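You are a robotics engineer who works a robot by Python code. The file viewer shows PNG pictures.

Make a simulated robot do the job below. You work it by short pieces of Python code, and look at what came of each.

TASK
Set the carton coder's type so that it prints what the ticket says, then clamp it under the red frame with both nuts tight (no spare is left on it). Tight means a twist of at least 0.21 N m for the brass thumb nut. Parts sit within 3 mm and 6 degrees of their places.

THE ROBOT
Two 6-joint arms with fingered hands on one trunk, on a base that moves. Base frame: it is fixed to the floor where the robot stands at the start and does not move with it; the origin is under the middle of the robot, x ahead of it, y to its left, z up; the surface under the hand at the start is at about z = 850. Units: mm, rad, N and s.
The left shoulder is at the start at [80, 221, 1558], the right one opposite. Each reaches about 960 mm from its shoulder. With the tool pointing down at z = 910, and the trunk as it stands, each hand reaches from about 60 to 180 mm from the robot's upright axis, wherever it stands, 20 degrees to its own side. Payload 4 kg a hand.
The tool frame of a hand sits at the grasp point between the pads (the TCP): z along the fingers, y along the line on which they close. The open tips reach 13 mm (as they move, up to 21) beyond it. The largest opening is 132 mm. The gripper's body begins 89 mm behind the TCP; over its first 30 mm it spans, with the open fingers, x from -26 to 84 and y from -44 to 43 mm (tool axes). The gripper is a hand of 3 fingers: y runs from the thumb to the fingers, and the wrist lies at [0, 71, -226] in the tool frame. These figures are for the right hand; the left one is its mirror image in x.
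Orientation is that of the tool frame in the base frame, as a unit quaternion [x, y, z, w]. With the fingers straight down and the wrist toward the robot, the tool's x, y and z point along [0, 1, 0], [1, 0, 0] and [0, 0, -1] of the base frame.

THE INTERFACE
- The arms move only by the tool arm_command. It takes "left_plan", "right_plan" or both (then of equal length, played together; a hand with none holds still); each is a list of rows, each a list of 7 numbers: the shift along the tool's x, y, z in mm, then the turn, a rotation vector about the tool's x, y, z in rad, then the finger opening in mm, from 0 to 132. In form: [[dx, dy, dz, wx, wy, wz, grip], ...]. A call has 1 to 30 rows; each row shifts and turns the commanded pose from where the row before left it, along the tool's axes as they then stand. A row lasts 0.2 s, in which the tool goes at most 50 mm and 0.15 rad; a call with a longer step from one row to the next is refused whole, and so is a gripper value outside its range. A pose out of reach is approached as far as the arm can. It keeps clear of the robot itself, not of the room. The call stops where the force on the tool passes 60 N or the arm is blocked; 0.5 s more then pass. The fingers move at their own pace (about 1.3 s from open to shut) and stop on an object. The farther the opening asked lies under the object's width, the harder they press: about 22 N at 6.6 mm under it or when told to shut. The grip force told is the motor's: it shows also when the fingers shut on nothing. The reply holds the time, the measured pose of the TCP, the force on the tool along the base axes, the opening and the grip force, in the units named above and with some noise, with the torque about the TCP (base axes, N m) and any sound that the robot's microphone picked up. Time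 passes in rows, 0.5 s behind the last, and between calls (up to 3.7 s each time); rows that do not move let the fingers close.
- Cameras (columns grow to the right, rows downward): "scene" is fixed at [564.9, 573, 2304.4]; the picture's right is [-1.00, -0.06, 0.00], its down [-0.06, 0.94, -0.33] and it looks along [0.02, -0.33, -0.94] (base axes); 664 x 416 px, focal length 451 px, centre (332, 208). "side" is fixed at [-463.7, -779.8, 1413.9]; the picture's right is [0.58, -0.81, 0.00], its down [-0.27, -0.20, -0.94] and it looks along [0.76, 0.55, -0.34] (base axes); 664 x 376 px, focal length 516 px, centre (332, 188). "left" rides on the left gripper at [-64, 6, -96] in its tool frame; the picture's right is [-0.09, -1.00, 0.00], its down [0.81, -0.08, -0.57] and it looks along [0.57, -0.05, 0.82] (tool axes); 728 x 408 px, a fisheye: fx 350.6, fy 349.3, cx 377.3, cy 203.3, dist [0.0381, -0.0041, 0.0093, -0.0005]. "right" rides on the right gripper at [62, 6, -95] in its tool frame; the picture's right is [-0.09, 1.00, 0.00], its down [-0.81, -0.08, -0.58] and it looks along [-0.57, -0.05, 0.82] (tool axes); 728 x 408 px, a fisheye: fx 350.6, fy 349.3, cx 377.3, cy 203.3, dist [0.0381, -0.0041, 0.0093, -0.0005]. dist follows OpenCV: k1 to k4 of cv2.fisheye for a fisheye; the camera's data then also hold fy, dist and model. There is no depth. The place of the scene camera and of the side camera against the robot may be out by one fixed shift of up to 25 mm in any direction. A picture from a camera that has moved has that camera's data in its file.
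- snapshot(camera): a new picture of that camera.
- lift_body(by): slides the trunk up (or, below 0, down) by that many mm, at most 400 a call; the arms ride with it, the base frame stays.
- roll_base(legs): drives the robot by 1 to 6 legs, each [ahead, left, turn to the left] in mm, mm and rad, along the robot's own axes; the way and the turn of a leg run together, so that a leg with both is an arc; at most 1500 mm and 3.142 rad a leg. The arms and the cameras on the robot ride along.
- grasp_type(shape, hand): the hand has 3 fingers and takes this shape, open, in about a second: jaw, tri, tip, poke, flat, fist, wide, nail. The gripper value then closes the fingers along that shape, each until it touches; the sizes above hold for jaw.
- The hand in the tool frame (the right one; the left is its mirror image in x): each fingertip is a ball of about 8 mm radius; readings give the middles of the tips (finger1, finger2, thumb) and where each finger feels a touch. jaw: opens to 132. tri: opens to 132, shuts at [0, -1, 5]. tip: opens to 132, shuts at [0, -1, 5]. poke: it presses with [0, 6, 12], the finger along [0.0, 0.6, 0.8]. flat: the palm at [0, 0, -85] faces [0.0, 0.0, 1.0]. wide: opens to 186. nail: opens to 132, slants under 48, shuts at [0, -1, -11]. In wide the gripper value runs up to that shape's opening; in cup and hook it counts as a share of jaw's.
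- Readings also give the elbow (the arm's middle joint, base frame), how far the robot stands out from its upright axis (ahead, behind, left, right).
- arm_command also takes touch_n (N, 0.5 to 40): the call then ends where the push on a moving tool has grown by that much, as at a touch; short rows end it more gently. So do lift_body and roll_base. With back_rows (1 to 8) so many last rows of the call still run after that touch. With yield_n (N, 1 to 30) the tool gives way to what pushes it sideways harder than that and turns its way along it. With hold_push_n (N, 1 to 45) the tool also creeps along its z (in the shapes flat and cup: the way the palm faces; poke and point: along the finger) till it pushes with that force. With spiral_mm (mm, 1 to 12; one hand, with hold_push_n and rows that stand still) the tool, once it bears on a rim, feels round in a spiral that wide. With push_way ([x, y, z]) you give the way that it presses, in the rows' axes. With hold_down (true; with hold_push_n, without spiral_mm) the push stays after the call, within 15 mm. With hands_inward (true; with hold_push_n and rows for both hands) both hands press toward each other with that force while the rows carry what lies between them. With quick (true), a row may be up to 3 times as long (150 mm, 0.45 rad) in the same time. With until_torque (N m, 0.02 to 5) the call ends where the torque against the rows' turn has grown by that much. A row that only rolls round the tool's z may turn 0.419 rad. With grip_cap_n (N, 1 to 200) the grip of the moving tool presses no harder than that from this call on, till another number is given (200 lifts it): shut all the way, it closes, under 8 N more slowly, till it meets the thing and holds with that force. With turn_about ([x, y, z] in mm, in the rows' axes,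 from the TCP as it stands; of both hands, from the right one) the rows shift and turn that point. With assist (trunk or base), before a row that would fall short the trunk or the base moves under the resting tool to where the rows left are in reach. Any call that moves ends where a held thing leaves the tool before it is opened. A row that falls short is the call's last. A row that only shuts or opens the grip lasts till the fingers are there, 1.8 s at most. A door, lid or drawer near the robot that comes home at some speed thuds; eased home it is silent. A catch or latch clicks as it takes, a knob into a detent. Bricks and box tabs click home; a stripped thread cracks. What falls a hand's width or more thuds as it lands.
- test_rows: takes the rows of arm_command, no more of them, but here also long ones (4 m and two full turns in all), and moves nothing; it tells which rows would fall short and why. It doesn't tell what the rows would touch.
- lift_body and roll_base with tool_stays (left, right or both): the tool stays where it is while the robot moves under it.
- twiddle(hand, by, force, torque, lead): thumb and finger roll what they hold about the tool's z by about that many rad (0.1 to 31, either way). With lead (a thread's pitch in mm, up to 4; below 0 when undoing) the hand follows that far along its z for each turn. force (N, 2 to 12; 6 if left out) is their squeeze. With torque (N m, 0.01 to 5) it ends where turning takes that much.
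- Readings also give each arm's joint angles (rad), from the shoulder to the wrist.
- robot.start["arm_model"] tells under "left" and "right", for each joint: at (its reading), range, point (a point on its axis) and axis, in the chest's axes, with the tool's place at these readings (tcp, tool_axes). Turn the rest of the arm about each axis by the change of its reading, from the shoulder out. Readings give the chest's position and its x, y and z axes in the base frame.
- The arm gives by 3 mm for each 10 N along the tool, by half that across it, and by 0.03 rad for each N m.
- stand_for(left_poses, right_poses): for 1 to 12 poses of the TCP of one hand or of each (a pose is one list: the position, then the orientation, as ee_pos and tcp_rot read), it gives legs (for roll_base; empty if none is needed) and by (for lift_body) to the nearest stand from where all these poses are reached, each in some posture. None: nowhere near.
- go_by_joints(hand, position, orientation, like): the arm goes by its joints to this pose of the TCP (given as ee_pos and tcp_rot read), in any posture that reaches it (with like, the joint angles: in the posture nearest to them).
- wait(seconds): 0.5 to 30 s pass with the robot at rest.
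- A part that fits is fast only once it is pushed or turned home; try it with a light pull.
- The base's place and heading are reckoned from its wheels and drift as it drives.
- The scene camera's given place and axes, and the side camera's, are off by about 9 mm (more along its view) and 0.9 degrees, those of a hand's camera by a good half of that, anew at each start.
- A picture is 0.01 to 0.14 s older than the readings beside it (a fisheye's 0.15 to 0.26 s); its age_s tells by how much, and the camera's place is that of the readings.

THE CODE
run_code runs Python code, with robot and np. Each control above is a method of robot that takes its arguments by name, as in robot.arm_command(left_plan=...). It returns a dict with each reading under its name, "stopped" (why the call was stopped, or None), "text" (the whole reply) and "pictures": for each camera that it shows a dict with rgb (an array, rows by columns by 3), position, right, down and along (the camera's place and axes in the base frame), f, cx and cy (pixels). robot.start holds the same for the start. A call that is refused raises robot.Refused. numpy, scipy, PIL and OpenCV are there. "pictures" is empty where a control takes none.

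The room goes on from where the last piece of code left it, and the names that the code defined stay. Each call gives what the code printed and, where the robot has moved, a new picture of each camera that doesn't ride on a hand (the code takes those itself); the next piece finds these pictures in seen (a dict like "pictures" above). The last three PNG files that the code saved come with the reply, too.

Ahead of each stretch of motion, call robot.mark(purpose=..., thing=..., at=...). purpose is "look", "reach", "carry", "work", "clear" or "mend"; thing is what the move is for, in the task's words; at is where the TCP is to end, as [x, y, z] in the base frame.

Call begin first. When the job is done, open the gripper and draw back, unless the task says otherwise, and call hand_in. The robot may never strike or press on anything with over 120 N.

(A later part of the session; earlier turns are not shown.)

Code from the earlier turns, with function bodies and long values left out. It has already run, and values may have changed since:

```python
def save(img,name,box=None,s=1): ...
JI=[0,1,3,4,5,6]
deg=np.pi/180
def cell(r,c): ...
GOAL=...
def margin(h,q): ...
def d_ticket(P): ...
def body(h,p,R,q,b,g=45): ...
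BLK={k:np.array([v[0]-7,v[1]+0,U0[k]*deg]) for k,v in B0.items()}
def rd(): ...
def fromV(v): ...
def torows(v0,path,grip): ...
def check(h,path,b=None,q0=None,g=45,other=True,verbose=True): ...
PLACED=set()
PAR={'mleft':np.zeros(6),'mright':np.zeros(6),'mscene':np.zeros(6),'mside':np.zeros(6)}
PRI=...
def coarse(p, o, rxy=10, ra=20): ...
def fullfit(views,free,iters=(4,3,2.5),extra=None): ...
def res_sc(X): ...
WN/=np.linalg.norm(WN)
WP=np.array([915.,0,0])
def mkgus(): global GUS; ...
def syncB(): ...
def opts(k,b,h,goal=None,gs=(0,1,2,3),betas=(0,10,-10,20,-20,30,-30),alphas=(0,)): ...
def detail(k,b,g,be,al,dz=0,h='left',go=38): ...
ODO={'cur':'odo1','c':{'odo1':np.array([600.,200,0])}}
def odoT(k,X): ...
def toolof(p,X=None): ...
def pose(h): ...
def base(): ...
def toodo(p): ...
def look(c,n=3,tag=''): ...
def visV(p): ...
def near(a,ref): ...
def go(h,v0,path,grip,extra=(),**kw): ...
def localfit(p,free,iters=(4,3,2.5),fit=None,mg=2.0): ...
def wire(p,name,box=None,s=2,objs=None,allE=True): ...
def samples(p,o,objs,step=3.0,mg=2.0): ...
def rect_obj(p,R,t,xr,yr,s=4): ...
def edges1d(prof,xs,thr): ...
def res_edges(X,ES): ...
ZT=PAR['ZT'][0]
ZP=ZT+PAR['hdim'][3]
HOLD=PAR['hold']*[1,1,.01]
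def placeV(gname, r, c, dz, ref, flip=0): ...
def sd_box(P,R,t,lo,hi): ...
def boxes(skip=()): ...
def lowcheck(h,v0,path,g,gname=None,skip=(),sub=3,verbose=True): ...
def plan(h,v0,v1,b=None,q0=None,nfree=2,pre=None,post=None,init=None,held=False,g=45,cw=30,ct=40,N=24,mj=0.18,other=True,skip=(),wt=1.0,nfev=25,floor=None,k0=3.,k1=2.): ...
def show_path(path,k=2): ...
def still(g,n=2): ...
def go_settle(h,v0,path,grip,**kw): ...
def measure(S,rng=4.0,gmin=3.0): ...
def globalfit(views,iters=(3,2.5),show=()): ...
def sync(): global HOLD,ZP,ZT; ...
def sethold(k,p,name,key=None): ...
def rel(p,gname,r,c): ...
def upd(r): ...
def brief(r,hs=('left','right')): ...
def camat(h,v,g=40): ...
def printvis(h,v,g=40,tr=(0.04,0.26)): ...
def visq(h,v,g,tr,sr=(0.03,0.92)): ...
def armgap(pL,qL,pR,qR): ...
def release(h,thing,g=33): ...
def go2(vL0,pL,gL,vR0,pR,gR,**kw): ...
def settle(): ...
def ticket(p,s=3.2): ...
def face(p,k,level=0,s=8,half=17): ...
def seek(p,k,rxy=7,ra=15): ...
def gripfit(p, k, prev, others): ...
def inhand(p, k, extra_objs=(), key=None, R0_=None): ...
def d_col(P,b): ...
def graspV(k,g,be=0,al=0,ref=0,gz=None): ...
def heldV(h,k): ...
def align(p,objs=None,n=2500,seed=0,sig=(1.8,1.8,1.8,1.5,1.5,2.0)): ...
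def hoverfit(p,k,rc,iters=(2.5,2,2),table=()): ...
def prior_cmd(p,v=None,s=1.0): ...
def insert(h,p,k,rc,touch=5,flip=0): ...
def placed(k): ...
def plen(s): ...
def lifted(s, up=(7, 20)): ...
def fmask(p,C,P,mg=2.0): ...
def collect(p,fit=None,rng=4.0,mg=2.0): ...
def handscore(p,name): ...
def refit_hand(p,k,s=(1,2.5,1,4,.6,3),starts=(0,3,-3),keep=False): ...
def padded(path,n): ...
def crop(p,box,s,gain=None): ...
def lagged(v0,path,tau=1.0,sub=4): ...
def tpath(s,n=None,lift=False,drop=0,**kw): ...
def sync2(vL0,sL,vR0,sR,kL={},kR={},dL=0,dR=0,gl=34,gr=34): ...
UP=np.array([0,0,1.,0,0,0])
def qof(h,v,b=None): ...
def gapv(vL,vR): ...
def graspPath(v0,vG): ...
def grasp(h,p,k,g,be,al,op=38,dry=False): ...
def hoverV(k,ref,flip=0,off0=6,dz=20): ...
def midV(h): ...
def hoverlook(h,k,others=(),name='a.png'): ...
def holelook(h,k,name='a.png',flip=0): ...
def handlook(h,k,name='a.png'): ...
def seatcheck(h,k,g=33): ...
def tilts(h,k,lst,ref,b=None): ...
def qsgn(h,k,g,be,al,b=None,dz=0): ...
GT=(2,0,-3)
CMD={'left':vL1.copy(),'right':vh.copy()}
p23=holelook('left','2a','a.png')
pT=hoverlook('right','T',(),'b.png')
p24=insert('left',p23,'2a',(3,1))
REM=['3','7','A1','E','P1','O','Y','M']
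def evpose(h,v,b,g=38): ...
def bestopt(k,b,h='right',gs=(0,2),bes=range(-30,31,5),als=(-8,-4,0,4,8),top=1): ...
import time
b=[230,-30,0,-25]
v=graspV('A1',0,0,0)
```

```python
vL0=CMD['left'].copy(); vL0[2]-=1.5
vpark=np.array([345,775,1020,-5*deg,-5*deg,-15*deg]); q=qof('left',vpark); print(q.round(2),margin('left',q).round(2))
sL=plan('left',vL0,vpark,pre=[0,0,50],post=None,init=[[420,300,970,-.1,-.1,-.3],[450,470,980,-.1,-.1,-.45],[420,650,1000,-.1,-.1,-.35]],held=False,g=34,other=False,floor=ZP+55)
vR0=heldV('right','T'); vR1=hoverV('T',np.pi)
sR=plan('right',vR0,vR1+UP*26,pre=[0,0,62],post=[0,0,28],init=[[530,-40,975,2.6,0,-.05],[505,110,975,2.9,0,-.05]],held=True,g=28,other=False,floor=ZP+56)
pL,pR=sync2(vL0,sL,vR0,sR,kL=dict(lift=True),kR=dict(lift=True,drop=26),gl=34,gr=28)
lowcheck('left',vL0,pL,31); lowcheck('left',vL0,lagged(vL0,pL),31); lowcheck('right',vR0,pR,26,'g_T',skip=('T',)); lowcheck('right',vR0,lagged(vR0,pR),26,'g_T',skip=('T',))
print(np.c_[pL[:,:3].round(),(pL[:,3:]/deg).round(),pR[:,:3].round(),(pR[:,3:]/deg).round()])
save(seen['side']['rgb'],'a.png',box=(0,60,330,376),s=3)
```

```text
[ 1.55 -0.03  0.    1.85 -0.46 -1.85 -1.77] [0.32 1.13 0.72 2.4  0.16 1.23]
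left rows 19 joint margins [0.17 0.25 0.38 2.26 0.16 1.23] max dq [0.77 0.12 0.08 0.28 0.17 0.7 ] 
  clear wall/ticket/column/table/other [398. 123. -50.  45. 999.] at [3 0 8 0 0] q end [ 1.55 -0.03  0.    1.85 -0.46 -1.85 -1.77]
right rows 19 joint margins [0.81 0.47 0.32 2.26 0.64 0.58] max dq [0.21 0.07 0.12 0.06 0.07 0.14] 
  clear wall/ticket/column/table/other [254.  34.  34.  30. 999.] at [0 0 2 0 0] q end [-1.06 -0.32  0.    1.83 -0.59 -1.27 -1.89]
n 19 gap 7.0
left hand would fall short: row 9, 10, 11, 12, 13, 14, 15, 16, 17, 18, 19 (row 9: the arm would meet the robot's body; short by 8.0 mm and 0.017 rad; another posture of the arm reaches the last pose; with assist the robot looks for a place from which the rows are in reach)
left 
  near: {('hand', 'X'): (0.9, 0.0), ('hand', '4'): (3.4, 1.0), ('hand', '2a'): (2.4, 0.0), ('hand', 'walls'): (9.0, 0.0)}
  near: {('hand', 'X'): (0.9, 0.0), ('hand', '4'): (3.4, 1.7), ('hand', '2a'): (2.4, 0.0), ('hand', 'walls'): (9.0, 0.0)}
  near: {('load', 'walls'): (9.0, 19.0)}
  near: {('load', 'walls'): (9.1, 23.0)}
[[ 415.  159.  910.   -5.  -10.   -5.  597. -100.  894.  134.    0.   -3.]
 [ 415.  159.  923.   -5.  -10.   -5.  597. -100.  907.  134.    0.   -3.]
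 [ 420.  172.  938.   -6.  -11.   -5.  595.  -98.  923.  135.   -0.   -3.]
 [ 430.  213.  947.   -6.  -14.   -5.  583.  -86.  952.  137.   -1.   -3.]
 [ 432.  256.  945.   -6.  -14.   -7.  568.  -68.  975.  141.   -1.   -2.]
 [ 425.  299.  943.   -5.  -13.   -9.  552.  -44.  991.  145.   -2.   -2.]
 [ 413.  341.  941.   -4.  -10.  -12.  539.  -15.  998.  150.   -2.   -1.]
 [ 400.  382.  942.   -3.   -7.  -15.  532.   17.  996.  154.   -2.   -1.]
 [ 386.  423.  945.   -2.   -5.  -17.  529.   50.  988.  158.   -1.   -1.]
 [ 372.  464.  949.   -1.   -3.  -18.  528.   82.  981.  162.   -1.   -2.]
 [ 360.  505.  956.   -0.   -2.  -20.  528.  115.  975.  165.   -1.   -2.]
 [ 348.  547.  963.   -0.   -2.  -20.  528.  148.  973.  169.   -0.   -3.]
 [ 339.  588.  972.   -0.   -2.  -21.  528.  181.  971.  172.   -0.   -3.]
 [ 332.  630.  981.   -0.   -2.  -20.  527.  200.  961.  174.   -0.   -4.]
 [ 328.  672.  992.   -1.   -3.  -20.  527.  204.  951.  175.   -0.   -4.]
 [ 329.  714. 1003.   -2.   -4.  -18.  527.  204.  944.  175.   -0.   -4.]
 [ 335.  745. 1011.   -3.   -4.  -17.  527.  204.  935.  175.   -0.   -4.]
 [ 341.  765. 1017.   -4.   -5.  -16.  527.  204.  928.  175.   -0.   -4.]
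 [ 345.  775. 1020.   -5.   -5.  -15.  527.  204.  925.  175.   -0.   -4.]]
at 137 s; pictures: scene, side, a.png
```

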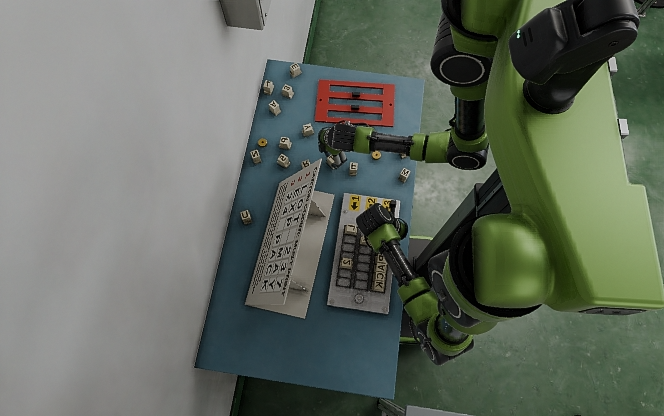

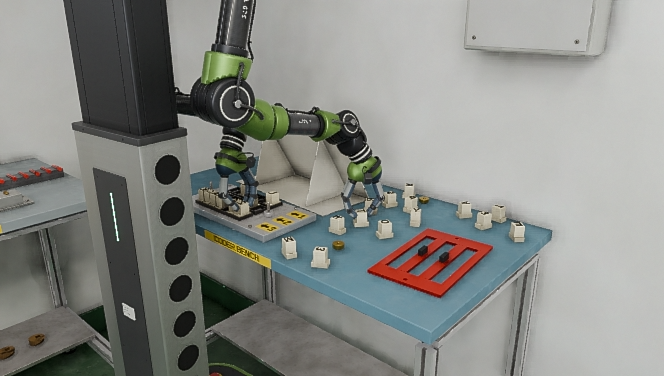

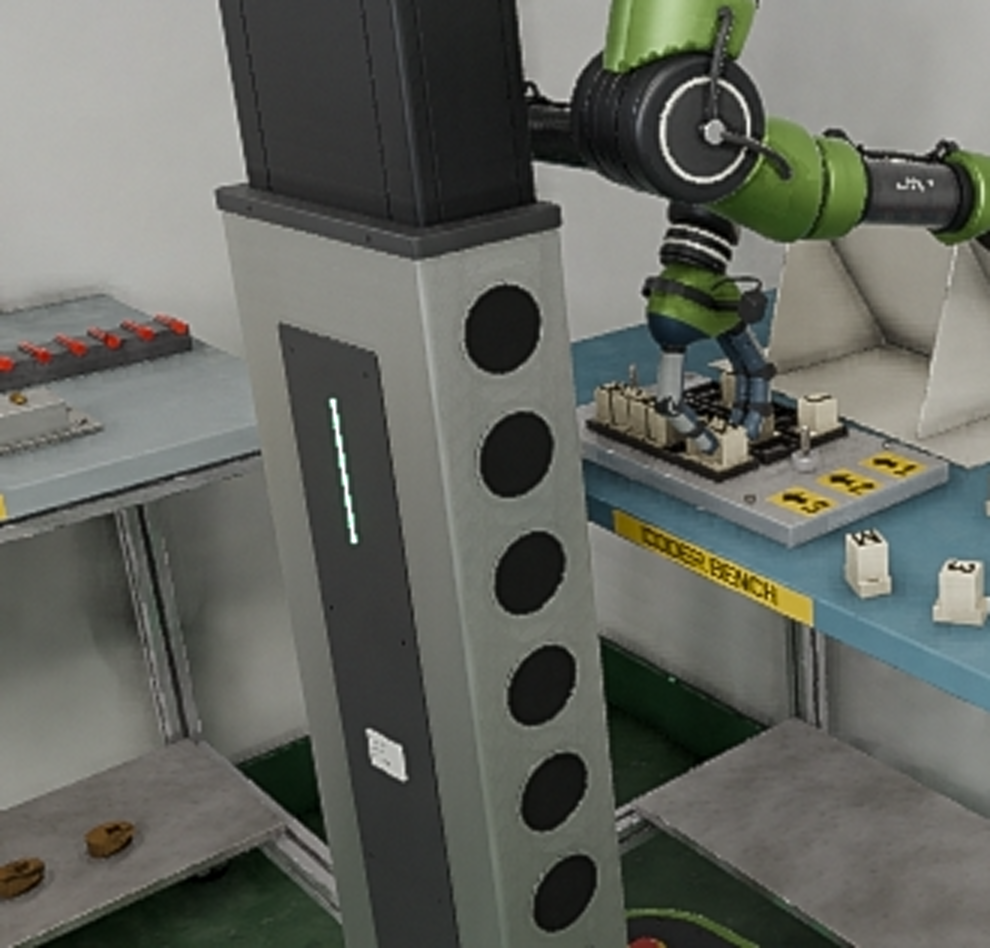

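```python
vpark=np.array([360,790,1010,-5*deg,-5*deg,-15*deg])
sL=plan('left',vL0,vpark,pre=[0,0,50],post=None,init=[[430,300,960,-.2,-.1,-.3],[530,460,960,-.3,-.1,-.4],[560,650,980,-.2,-.1,-.35]],held=False,g=34,other=False,floor=ZP+55)
pL,pR=sync2(vL0,sL,vR0,sR,kL=dict(lift=True),kR=dict(lift=True,drop=26),dR=1,gl=34,gr=28)
lowcheck('left',vL0,pL,31); lowcheck('left',vL0,lagged(vL0,pL),31)
print(np.c_[pL[:,:3].round(),(pL[:,3:]/deg).round(),pR[:,:3].round(),(pR[:,3:]/deg).round()])
```

```text
left rows 21 joint margins [0.36 0.56 0.47 2.27 0.17 1.28] max dq [0.24 0.08 0.11 0.11 0.05 0.28] 
  clear wall/ticket/column/table/other [346. 100.  24.  45. 999.] at [11 10 10  0  0] q end [ 1.51  0.01  0.    1.78 -0.46 -1.84 -1.72]
right rows 21 joint margins [0.81 0.47 0.32 2.26 0.64 0.58] max dq [0.19 0.06 0.11 0.06 0.06 0.13] 
  clear wall/ticket/column/table/other [254.  34.  34.  23. 999.] at [0 1 3 0 0] q end [-1.06 -0.32  0.    1.83 -0.59 -1.27 -1.89]
n 21 gap 95.0
every row is in reach
left 
  near: {('hand', 'X'): (0.9, 0.0), ('hand', '4'): (3.4, 1.0), ('hand', '2a'): (2.4, 0.0), ('hand', 'walls'): (9.0, 0.0)}
  near: {('hand', 'X'): (0.9, 0.0), ('hand', '4'): (3.4, 1.7), ('hand', '2a'): (2.4, 0.0), ('hand', 'walls'): (9.0, 0.0)}
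[[ 415.  159.  910.   -5.  -10.   -5.  597. -100.  887.  134.    0.   -3.]
 [ 415.  159.  923.   -5.  -10.   -5.  597. -100.  894.  134.    0.   -3.]
 [ 421.  173.  937.   -7.   -9.   -8.  597. -100.  907.  134.    0.   -3.]
 [ 438.  211.  951.  -10.   -6.  -13.  595.  -98.  922.  135.   -0.   -3.]
 [ 457.  252.  956.  -12.   -4.  -17.  585.  -88.  949.  137.   -0.   -3.]
 [ 477.  291.  956.  -15.   -2.  -20.  571.  -72.  971.  140.   -1.   -2.]
 [ 498.  331.  954.  -17.   -1.  -21.  556.  -52.  988.  144.   -1.   -2.]
 [ 519.  369.  951.  -18.    1.  -21.  543.  -26.  997.  148.   -2.   -1.]
 [ 539.  409.  947.  -20.    1.  -21.  534.    3.  998.  152.   -2.   -1.]
 [ 555.  451.  944.  -20.    2.  -20.  530.   33.  992.  156.   -2.   -1.]
 [ 564.  494.  943.  -20.    2.  -18.  528.   62.  985.  160.   -1.   -2.]
 [ 563.  539.  944.  -20.    2.  -17.  528.   92.  978.  163.   -1.   -2.]
 [ 549.  581.  949.  -19.    1.  -16.  528.  123.  975.  166.   -1.   -2.]
 [ 526.  618.  956.  -17.    1.  -15.  528.  153.  973.  169.   -0.   -3.]
 [ 498.  651.  965.  -15.   -0.  -15.  528.  183.  970.  173.   -0.   -3.]
 [ 468.  683.  975.  -13.   -1.  -14.  527.  201.  961.  174.   -0.   -4.]
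 [ 436.  713.  985.  -11.   -2.  -14.  527.  204.  951.  175.   -0.   -4.]
 [ 405.  743.  995.   -9.   -3.  -15.  527.  204.  944.  175.   -0.   -4.]
 [ 381.  765. 1003.   -7.   -4.  -15.  527.  204.  935.  175.   -0.   -4.]
 [ 367.  781. 1008.   -6.   -5.  -15.  527.  204.  928.  175.   -0.   -4.]
 [ 360.  790. 1010.   -5.   -5.  -15.  527.  204.  925.  175.   -0.   -4.]]
at 137 s; pictures: scene, side
```

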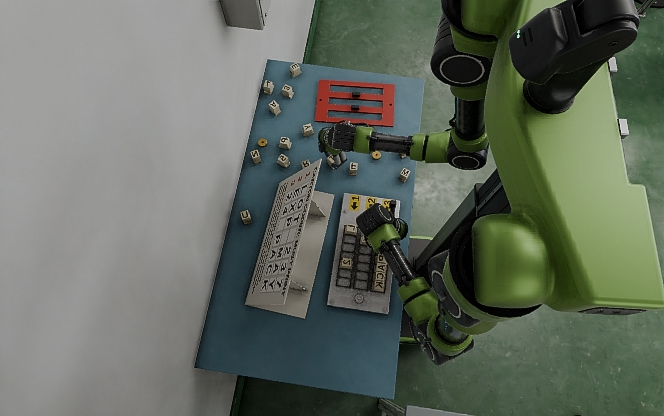

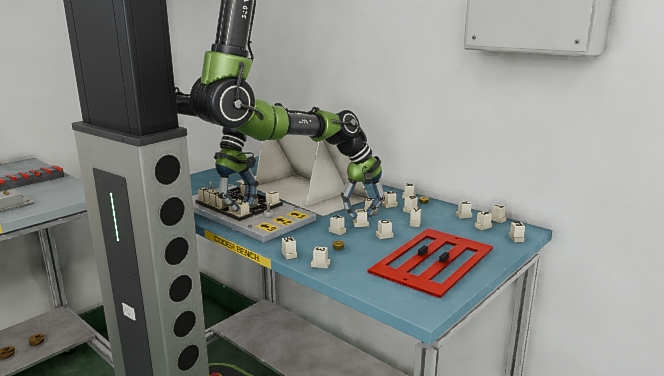

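```python
r=release('left','type block 2',31)
robot.mark(purpose='carry',thing='type block T',at=toodo(vR1))
r=go2(vL0,pL,31,vR0,pR,12); brief(r,['left','right']); settle()
CMD={'left':vpark.copy(),'right':vR1.copy()}
pT3=holelook('right','T','a.png'); seatcheck('right','T',31)
```

```text
t 144.0 stopped None chest z 1584.0
  left [ 360.5  790.1 1017.2] [ -5.2  -5.  -14.5] F [0.2, -0.7, -0.3] M [0.0, -0.01, 0.01] w 32.4 gf 0.0 q [1.501, 0.012, 0.0, 1.794, -0.464, -1.854, -1.726] touch None
  right [526.5 204.1 925.8] [174.7  -0.2  -4.3] F [0.1, -1.0, -0.2] M [-0.02, 0.0, 0.01] w 24.9 gf 12.1 q [-1.045, -0.316, 0.0, 1.824, -0.585, -1.262, -1.894] touch [[11.8, 12.7, 5.1], [-11.1, 12.4, 4.7], [0.1, -14.3, 4.5]]
    right reading - commanded [-1.6  0.1  1.5] [ 0.  -0.1 -0.4]
   align (array([-0.4, -0.6, -2.4,  0.4, -1. ,  1.2]), 15.3)
   ['hold 201/333 0.20', 'b_2a 95/105 0.31', 'b_P2 57/59 0.37', 'b_L 115/129 0.29', 'b_X 119/123 0.34', 'b_4 105/105 0.31', 'b_2b 73/80 0.48', 'g_T 272/298 0.39']
   view [-0.2 -0.9 -2.4  1.1  0.1  0.5] hand [-0.31 -0.61  6.79  1.58  0.51  0.64] block vs pocket (array([-1.59,  0.48, 17.6 ]), array([ 0.1 ,  0.55, -0.07]))
   at the seat {('hand', 'X'): (3.1, 1.0)}
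at 145 s; pictures: scene, side, a.png
```

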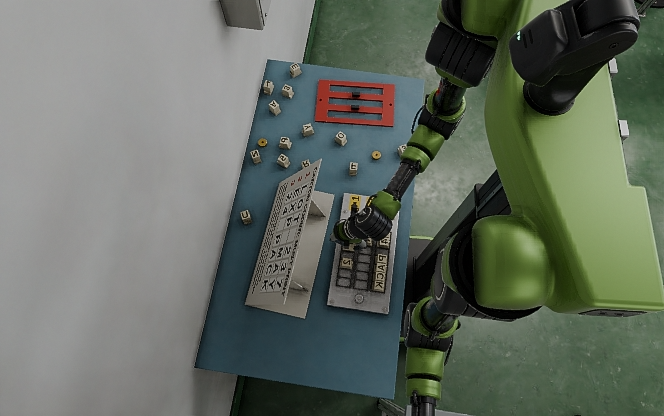

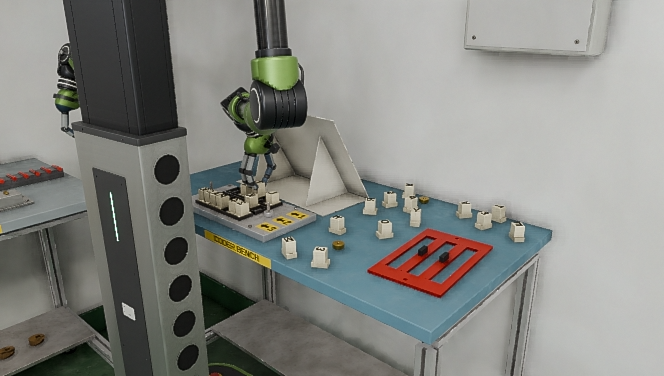

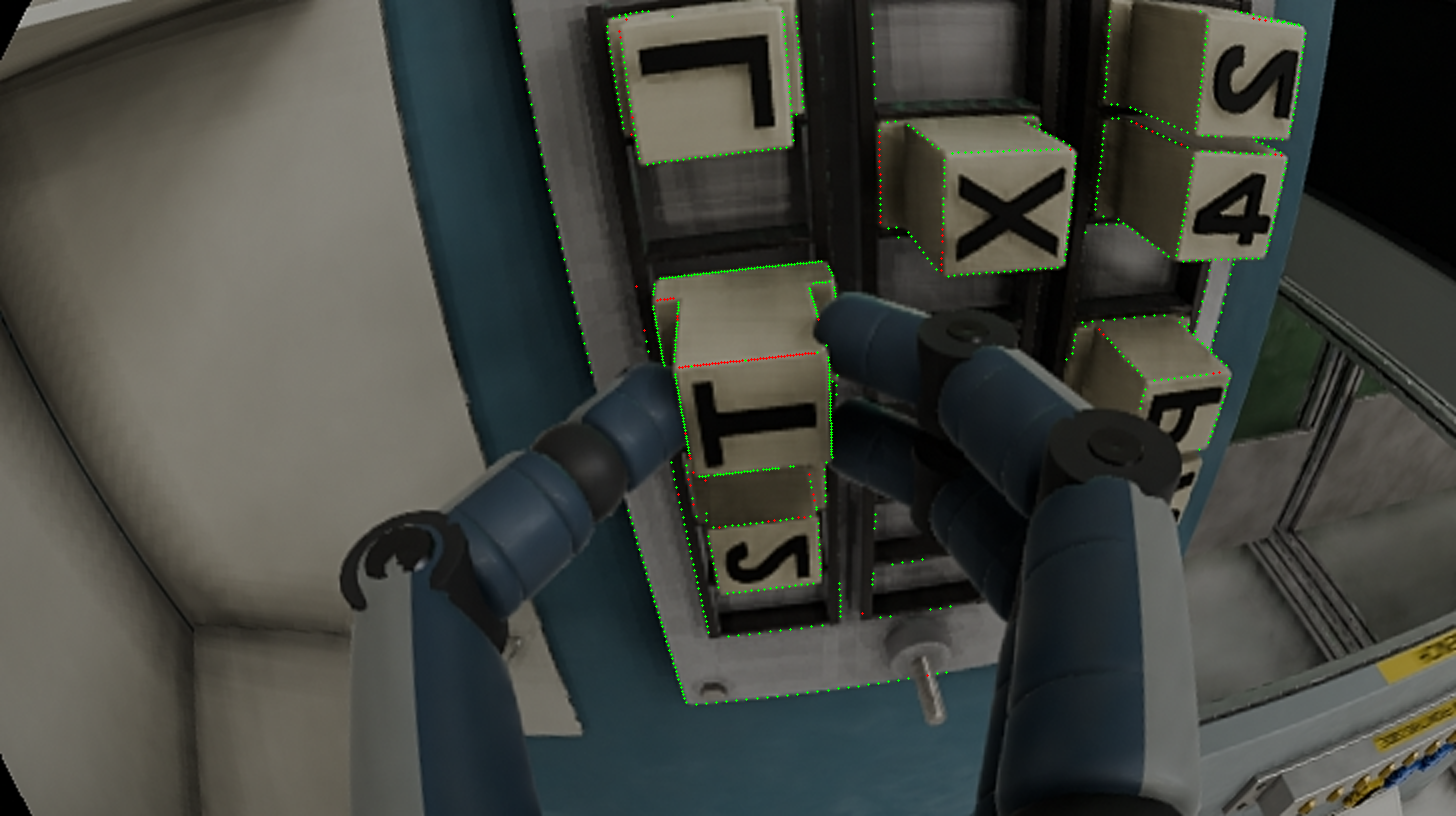

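```python
pT4=insert('right',pT3,'T',(1,3)); save(crop(pT4,(200,0,600,300),3),'b.png'); placed('T')
tilts('right','M',[(2,0,0),(2,0,-3),(2,3,0),(2,3,-3)],np.pi)
```

```text
correction [ 1.19 -0.54 -3.6 ] [0.08 0.1  0.55]
t 146.5 stopped None chest z 1584.1
  right [527.8 204.1 907.9] [174.7  -0.2  -3.8] F [0.5, 0.4, 0.6] M [-0.02, 0.01, -0.02] w 24.9 gf 12.4 q [-1.049, -0.311, 0.0, 1.765, -0.604, -1.216, -1.857] touch [[11.8, 13.4, 4.7], [-10.7, 13.0, 3.4], [0.8, -14.0, 3.4]]
   after: z reading over seat 2.6 block vs pocket (array([-0.09,  0.04,  0.45]), array([ 0.12,  0.01, -0.07])) px 0.39
2 0 0 yaw 65.0 [(0.32, 1, 477, 185), (0.25, 4, 478, 193), (0.51, 0, 394, 111), (0.49, 4, 394, 139)] {} {'C': 2.4, 'P2': 2.5, '2b': 2.6, 'A2': 1.8}
2 0 -3 yaw 65.0 [(0.3, 1, 485, 195), (0.23, 1, 486, 203), (0.55, 0, 391, 109), (0.5, 4, 391, 134)] {} {'C': 3.4, 'P2': 3.5, '2b': 1.1, 'A2': 2.9}
2 3 0 yaw 65.0 [(0.34, 1, 468, 177), (0.28, 1, 469, 185), (0.51, 0, 394, 111), (0.45, 4, 394, 139)] {} {'C': 1.6, 'P2': 2.7, '2b': 2.3, 'A2': 1.1}
2 3 -3 yaw 65.0 [(0.32, 1, 475, 187), (0.26, 1, 476, 194), (0.55, 0, 391, 109), (0.45, 4, 391, 134)] {} {'C': 2.5, 'P2': 3.8, '2b': 0.7, 'A2': 2.1}
at 146 s; pictures: scene, side, b.png
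```

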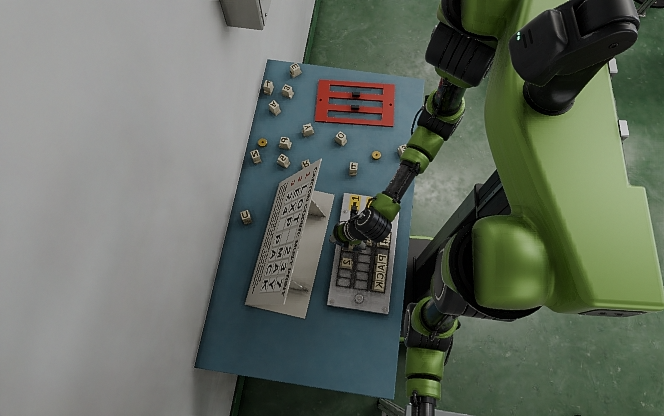

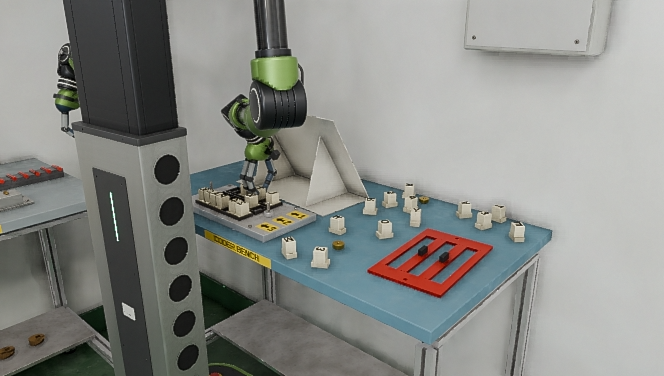

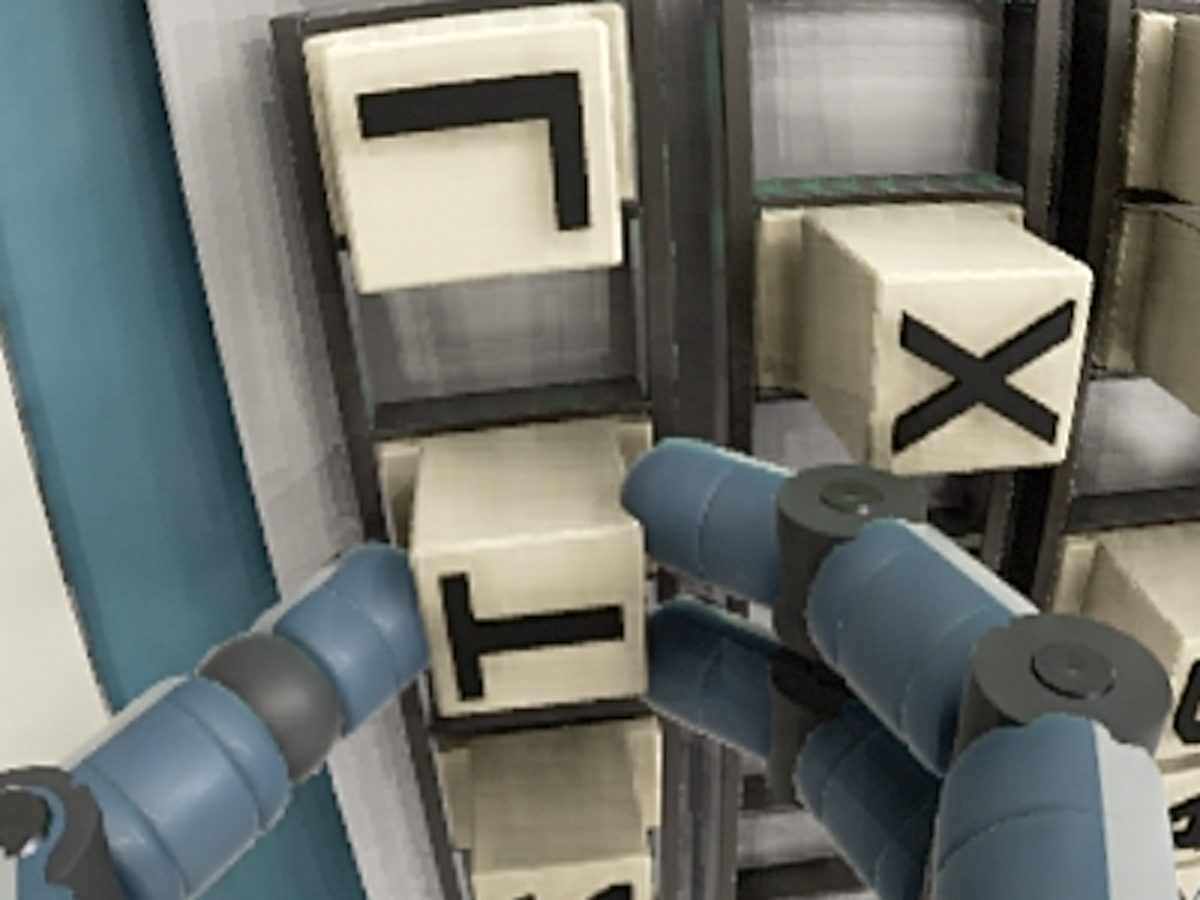

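```python
def startV(h,stopped): 
    v=CMD[h].copy(); v[2]-=0 if stopped else 1.5; return v
GM=(2,2,0); vR0=startV('right',False); vh=graspV('M',*GM,np.pi)+UP*46
sR=plan('right',vR0,vh,pre=[0,0,45],post=[0,0,12],held=False,g=36,other=False,floor=ZP+52)
pR=tpath(sR,lift=True); qs,_=check('right',pR,g=36); lowcheck('right',vR0,pR,31); lowcheck('right',vR0,lagged(vR0,pR),31)
print(np.c_[pR[:,:3].round(),(pR[:,3:]/deg).round(),np.round(qs,2)])
print(robot.test_rows(right_plan=torows(vR0,np.vstack([pR,vh-UP*46]),36))['text'][:200])
```

```text
right rows 18 joint margins [0.76 0.27 0.45 2.22 0.18 1.11] max dq [0.16 0.05 0.06 0.04 0.11 0.12] 
  clear wall/ticket/column/table/other [338.  66. 109.  46. 174.] at [ 0  0 17  0  1] q end [-0.27 -0.88  0.    2.1  -0.5  -1.72 -0.83]
  near: {('hand', 'X'): (2.1, 0.0), ('hand', 'T'): (2.4, 0.0), ('hand', 'walls'): (10.7, 0.0)}
  near: {('hand', 'X'): (2.1, 0.0), ('hand', 'T'): (2.4, 0.0), ('hand', 'walls'): (10.7, 0.0)}
[[527.   204.   911.   175.    -0.    -4.    -1.05  -0.32   0.     1.79  -0.6   -1.23  -1.87]
 [527.   204.   924.   175.    -0.    -4.    -1.05  -0.33   0.     1.83  -0.59  -1.26  -1.89]
 [522.   195.   936.   171.    -0.    -4.    -1.06  -0.35   0.     1.88  -0.6   -1.33  -1.85]
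 [509.   175.   946.   163.    -0.    -3.    -1.08  -0.4    0.     1.95  -0.63  -1.43  -1.72]
 [497.   154.   950.   156.     0.    -3.    -1.1   -0.44   0.     1.98  -0.64  -1.52  -1.6 ]
 [485.   134.   951.   148.     0.    -3.    -1.11  -0.48   0.     2.01  -0.64  -1.6   -1.47]
 [473.   113.   949.   140.     0.    -3.    -1.11  -0.52   0.     2.03  -0.62  -1.67  -1.35]
 [461.    92.   946.   132.     1.    -3.    -1.1   -0.56   0.     2.04  -0.6   -1.72  -1.23]
 [448.    71.   942.   124.     1.    -3.    -1.07  -0.6    0.     2.05  -0.57  -1.76  -1.12]
 [436.    50.   938.   116.     1.    -3.    -1.04  -0.65   0.     2.06  -0.53  -1.78  -1.01]
 [424.    30.   935.   108.     1.    -3.    -1.    -0.69   0.     2.07  -0.49  -1.8   -0.91]
 [411.    11.   934.   100.     1.    -3.    -0.95  -0.73   0.     2.07  -0.45  -1.81  -0.82]
 [398.    -7.   934.    92.     1.    -2.    -0.88  -0.77   0.     2.09  -0.42  -1.82  -0.75]
 [385.   -24.   936.    85.     2.    -2.    -0.79  -0.81   0.     2.1   -0.4   -1.83  -0.7 ]
 [371.   -40.   938.    77.     2.    -1.    -0.65  -0.85   0.     2.11  -0.4   -1.82  -0.69]
 [361.   -52.   939.    71.     2.    -1.    -0.49  -0.87   0.     2.12  -0.44  -1.79  -0.74]
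 [354.   -60.   939.    67.     2.    -0.    -0.35  -0.88   0.     2.12  -0.48  -1.75  -0.8 ]
 [350.   -63.   934.    65.     2.     0.    -0.27  -0.88   0.     2.1   -0.5   -1.72  -0.83]]
every row is in reach
right fingertips at the last pose, as now bent (base frame): [[344.0, -46.0, 888.0], [366.0, -56.0, 887.0], [339.0, -87.0, 889.0]]
at 146 s; pictures: scene, side
```

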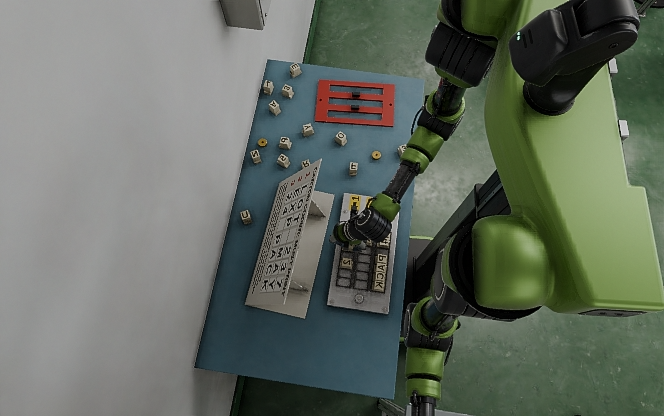

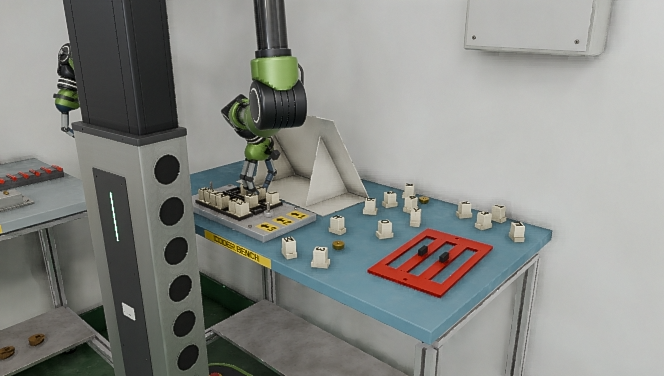

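```python
def reach(h,v0,path,k,G,rel=None,op=38):
    if rel: release(h,'type block '+rel[0],31)
    robot.mark(purpose='reach',thing='type block '+k[0],at=toodo(graspV(k,*G)))
    r=go(h,v0,path,np.r_[31,31,31,np.full(len(path)-3,op)]); brief(r,[h]); settle(); CMD[h]=path[-1].copy()
reach('right',vR0,pR,'M',GM,rel='T')
pM=hoverlook('right','M',(),'a.png'); grasp('right',pM,'M',*GM,dry=True)
```

```text
t 152.2 stopped None chest z 1583.3
  right [350.4 -64.  936.6] [65.2  1.8  0. ] F [0.4, 0.2, -0.5] M [0.03, 0.02, 0.01] w 37.3 gf 0.1 q [-0.319, -0.874, 0.0, 2.098, -0.48, -1.74, -0.789] touch None
    right reading - commanded [ 0.2 -0.8  2.3] [-0.  -0.4  0.1]
   M score 0.71 shift [-0.8 -0.8 -8.7]
    ('b', 'b_M', 0) 116 / 120 median px 0.17 inl 0.91
   M [ 348.9  -63.4 -209.1] view [ 1.1 -1.  -0.5  0.2 -0.9 -0.4]
   to grasp [ -1.8   0.3 -47.4] [-4.8  0.3 -0.1]
right rows 5 joint margins [1.64 0.28 0.48 2.36 0.3  2.17] max dq [0.09 0.02 0.06 0.02 0.03 0.04] 
  clear wall/ticket/column/table/other [470. 179. 100.  24. 355.] at [4 4 4 4 4] q end [-0.18 -0.81  0.    1.94 -0.5  -1.63 -0.79]
  near: {('hand', 'M'): (5.3, 5.0)}
at 153 s; pictures: scene, side, a.png
```

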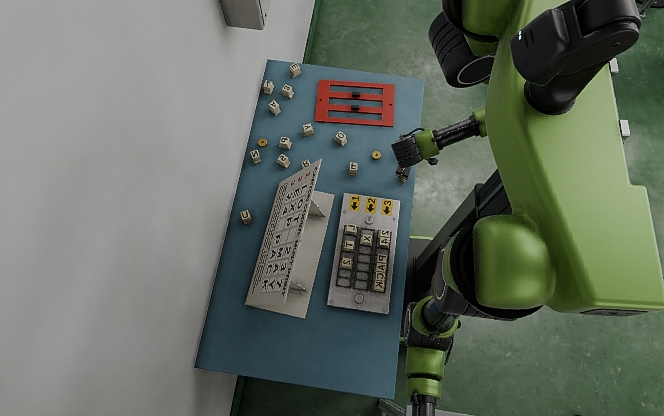

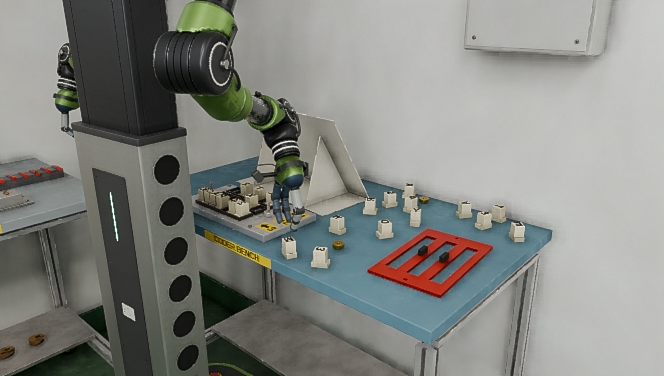

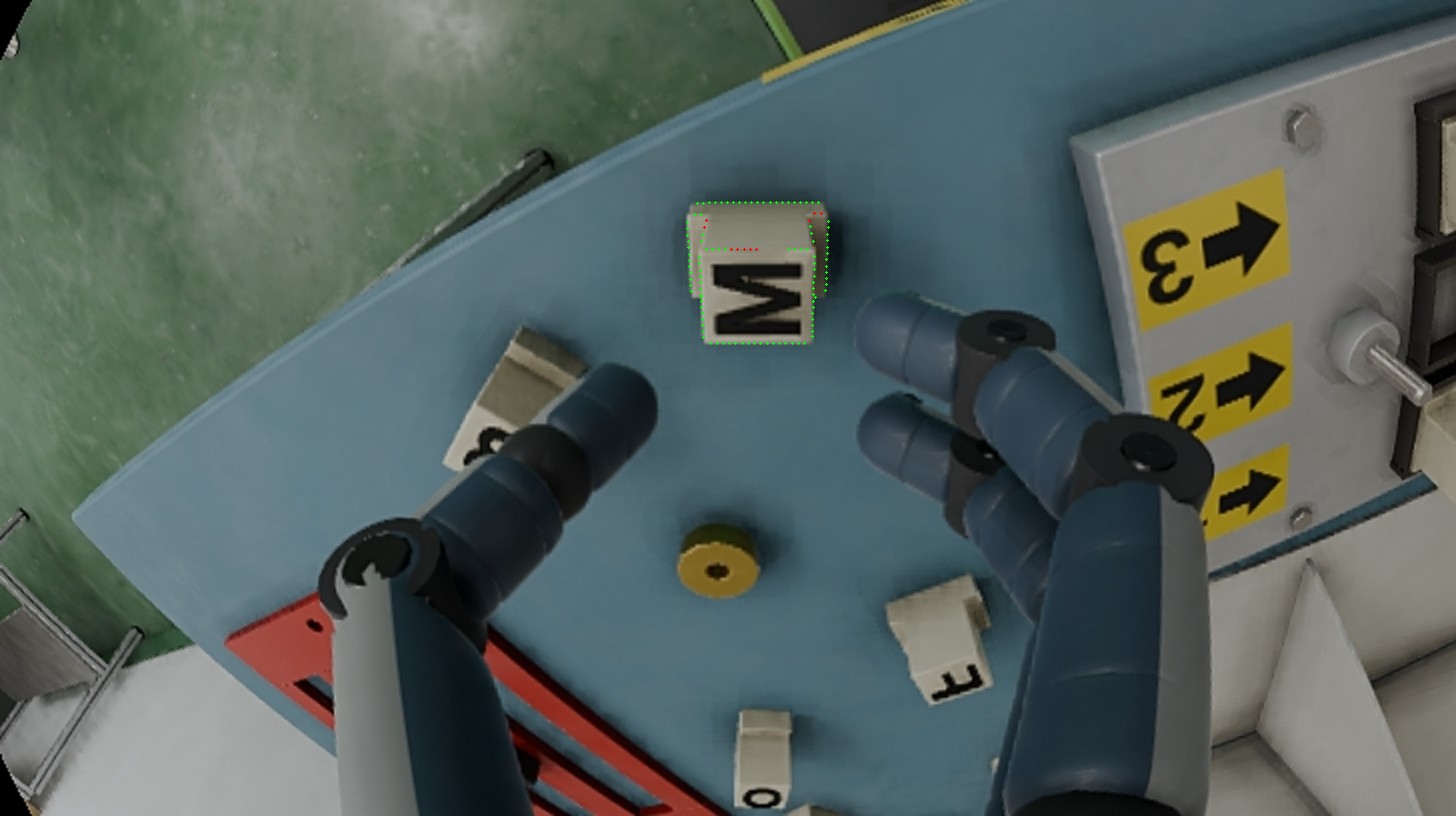

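```python
GZ=39.0
r=grasp('right',pM,'M',2,1,0); pM2=handlook('right','M')
def carryplan(h,k,ref,init=None,nfree=2,drop=26,pre=62,q0=None,**kw):
    v0=heldV(h,k); v1=hoverV(k,ref); two=v1[2]-placeV('g_'+k,*GOAL[k],0,ref)[2]>40; drop=0 if two else drop
    s=plan(h,v0,v1+UP*drop,pre=[0,0,pre],post=[0,0,28],init=init,held=True,g=28,other=True,floor=ZP+56,nfree=nfree,**kw)
    p=tpath(s,lift=True,drop=drop,wmax=.149); qs,_=check(h,p,g=28); lowcheck(h,v0,p,26,'g_'+k,skip=(k,)); lowcheck(h,v0,lagged(v0,p),26,'g_'+k,skip=(k,))
    print(np.c_[p[:,:3].round(),(p[:,3:]/deg).round(),np.round(qs,2)[:,JI]][::2])
    rows=torows(v0,p,12)
    if len(p)<=30: print(robot.test_rows(**{h+'_plan':rows})['text'].split('fingertips')[0][:300])
    return v0,p
vR0,pR=carryplan('right','M',np.pi); seatcheck('right','M',31)
```

```text
to grasp [ -1.9   0.4 -46.3] [-4.8 -0.7 -0.1]
t 155.2 stopped None chest z 1583.3
  right [347.8 -62.3 891.5] [60.3  1.2 -0. ] F [-0.29, -0.12, 0.25] M [0.01, 0.0, -0.01] w 23.5 gf 12.0 q [-0.253, -0.812, 0.0, 1.941, -0.468, -1.656, -0.723] touch [[11.5, 14.8, 4.2], [-11.5, 14.3, 4.4], [0.6, -13.0, 3.7]]
    ('g', 'g_M') 272 / 301 median px 0.29 inl 0.89
   in hand M [-0.04  0.11 10.45  3.01  0.2  -0.68] from [-0.08  0.3   8.84]
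right rows 22 joint margins [0.54 0.25 0.28 2.2  0.18 1.28] max dq [0.17 0.08 0.09 0.03 0.06 0.11] 
  clear wall/ticket/column/table/other [394. 126. 106.  34.  92.] at [17 21  1  0 17] q end [-1.33 -0.22  0.    1.75 -0.66 -1.47 -1.67]
  near: {('load', 'walls'): (9.0, 22.0)}
  near: {('load', 'walls'): (9.1, 26.0)}
[[349.   -64.   898.    60.     1.     0.    -0.23  -0.83   1.98  -0.48  -1.66  -0.75]
 [353.   -61.   932.    63.     1.    -0.    -0.3   -0.88   2.1   -0.47  -1.73  -0.76]
 [376.   -41.   973.    79.     0.    -3.    -0.62  -0.9    2.24  -0.44  -1.82  -0.77]
 [398.   -14.   989.    95.    -0.    -5.    -0.82  -0.87   2.29  -0.46  -1.83  -0.87]
 [419.    25.   989.   111.    -1.    -5.    -0.99  -0.78   2.27  -0.5   -1.83  -0.99]
 [437.    79.   979.   127.    -0.    -5.    -1.15  -0.64   2.18  -0.55  -1.82  -1.14]
 [453.   141.   970.   143.    -0.    -3.    -1.25  -0.49   2.08  -0.61  -1.77  -1.32]
 [467.   205.   971.   159.     0.    -2.    -1.31  -0.35   1.98  -0.65  -1.69  -1.54]
 [478.   258.   967.   172.     1.    -2.    -1.33  -0.24   1.88  -0.66  -1.57  -1.72]
 [479.   265.   948.   174.     1.    -2.    -1.33  -0.22   1.81  -0.66  -1.51  -1.71]
 [479.   265.   932.   174.     1.    -2.    -1.33  -0.22   1.76  -0.66  -1.47  -1.68]]
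every row is in reach
right 
   at the seat {('hand', 'C'): (4.7, 1.0), ('hand', 'P2'): (5.1, 1.0), ('hand', '2b'): (3.1, 1.0), ('hand', 'A2'): (4.3, 1.0)}
at 155 s; pictures: scene, side, a.png
```

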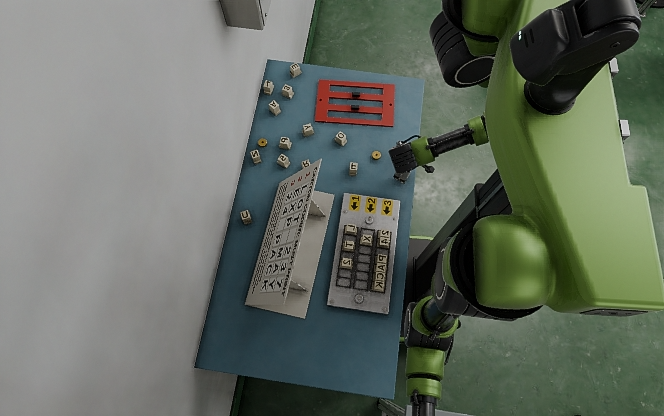

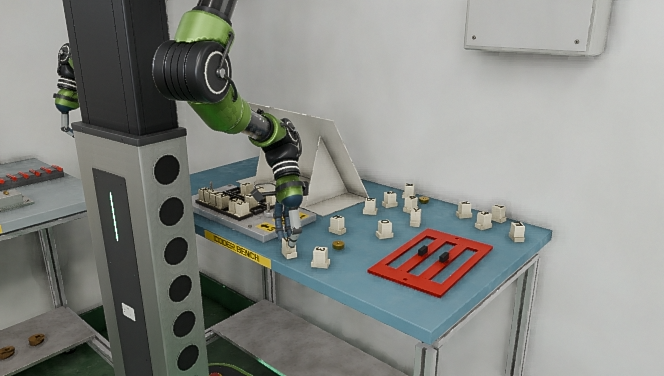

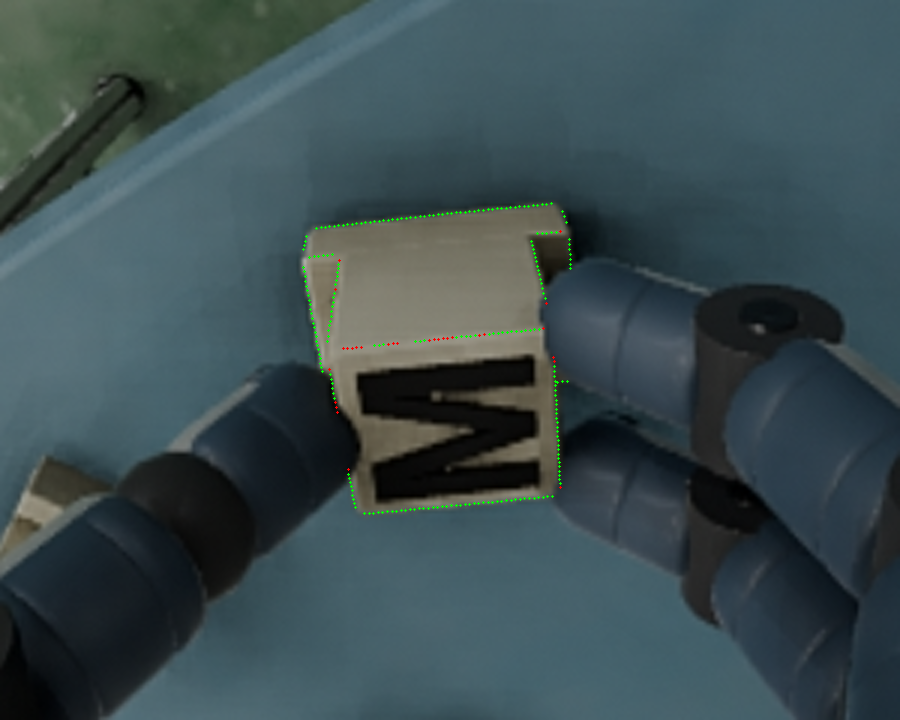

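```python
GZ=38.0
def carry(h,v0,p,k):
    robot.mark(purpose='carry',thing='type block '+k[0],at=toodo(p[-1]))
    if len(p)>30:
        m=len(p)//2; r=go(h,v0,p[:m],12); r=go(h,p[m-1],p[m:],12)
    else: r=go(h,v0,p,12)
    brief(r,[h]); settle(); CMD[h]=p[-1].copy()
carry('right',vR0,pR,'M'); pM3=holelook('right','M','a.png'); seatcheck('right','M',31)
```

```text
t 160.8 stopped None chest z 1583.5
  right [478.4 265.7 929.8] [173.7   1.1  -1.9] F [0.0, -0.4, -0.6] M [0.03, 0.01, 0.0] w 22.6 gf 11.9 q [-1.328, -0.206, 0.0, 1.735, -0.665, -1.468, -1.665] touch [[11.0, 13.1, 5.5], [-11.7, 13.1, 5.6], [0.2, -13.7, 4.6]]
    right reading - commanded [-1.   0.8  0.9] [-0.5  0.2 -0.2]
   align (array([-1.5, -0.1, -2.5, -0. ,  0.2, -0.3]), 14.2)
   ['hold 186/362 0.26', 'b_T 126/126 0.27', 'b_P2 111/119 0.33', 'b_2b 89/93 0.33', 'b_A2 47/53 0.53', 'g_M 278/302 0.41']
   view [-1.3 -0.7 -1.9  0.3  0.7  0. ] hand [-0.25 -0.34 10.9   0.03  0.37 -0.86] block vs pocket (array([-1.37,  0.94, 18.41]), array([-0.17,  2.05, -0.23]))
   at the seat {('hand', 'C'): (3.8, 1.0), ('hand', 'P2'): (4.0, 1.0), ('hand', '2b'): (4.8, 1.0), ('hand', 'A2'): (3.2, 1.0)}
at 161 s; pictures: scene, side, a.png
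```

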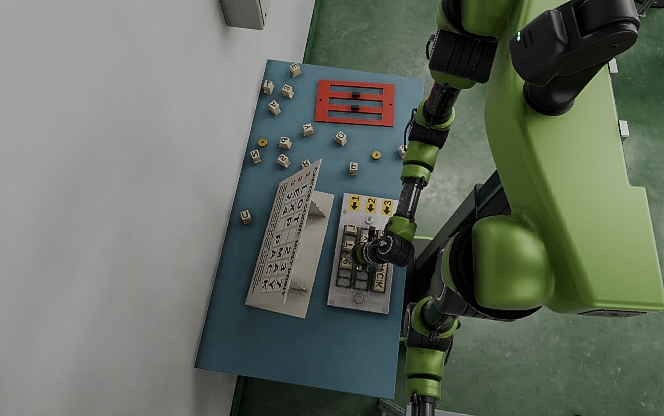

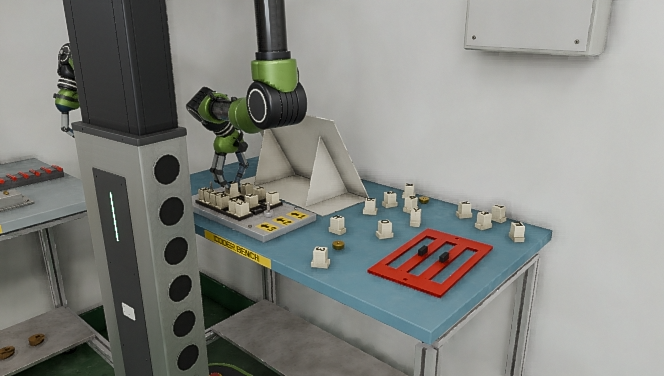

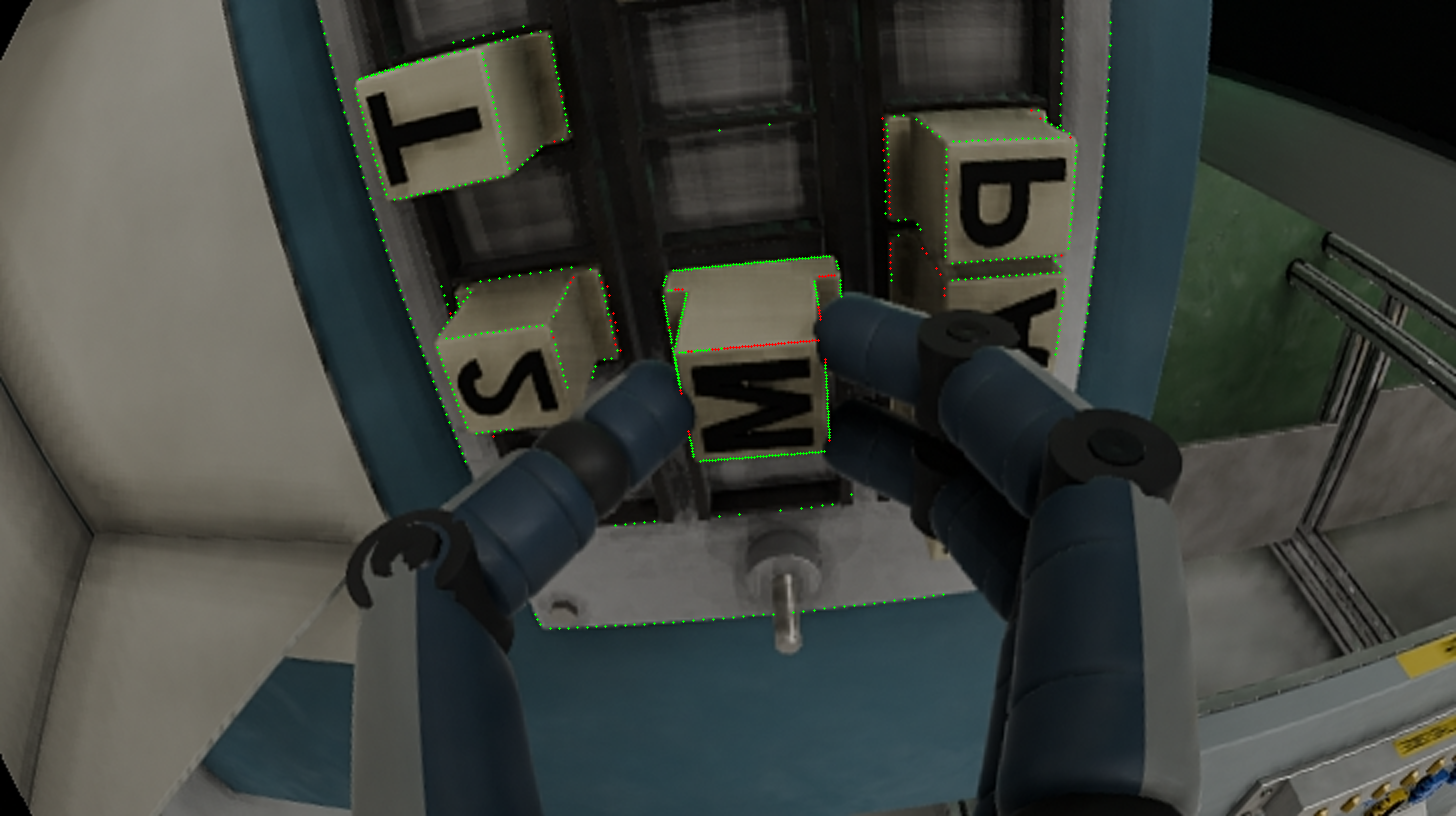

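```python
pM4=insert('right',pM3,'M',(2,5)); save(crop(pM4,(150,0,600,330),3),'b.png'); STOP=bool(rd()['stopped'])
print(ODO, PAR['odo1'], PRI['odo1']); print(rd()['robot x, y, heading'], base())
```

```text
correction [-0.2  -1.04 -4.39] [ 0.19 -0.19  2.05]
t 163.1 stopped None chest z 1583.6
  right [480.4 265.5 911.7] [174.2   0.7   0.1] F [0.5, 0.8, 2.8] M [0.0, -0.02, 0.0] w 23.2 gf 12.4 q [-1.353, -0.206, 0.0, 1.676, -0.705, -1.424, -1.606] touch [[10.4, 12.4, 4.0], [-12.2, 13.3, 4.9], [0.2, -14.2, 3.9]]
   after: z reading over seat 2.3 block vs pocket (array([ 0.41, -0.34,  0.3 ]), array([0.12, 0.06, 0.27])) px 0.46
{'cur': 'odo1', 'c': {'odo1': array([600., 200.,   0.])}} [ 3.33430433  5.48688652 -0.37564906] (0, array([10., 10.,  6.]))
[262.9, 201.1, -0.004] [np.float64(261.2361141416374), np.float64(207.12725054453415), np.float64(-0.005252163539908621), np.float64(25.09999999999991)]
at 163 s; pictures: scene, side, b.png
```

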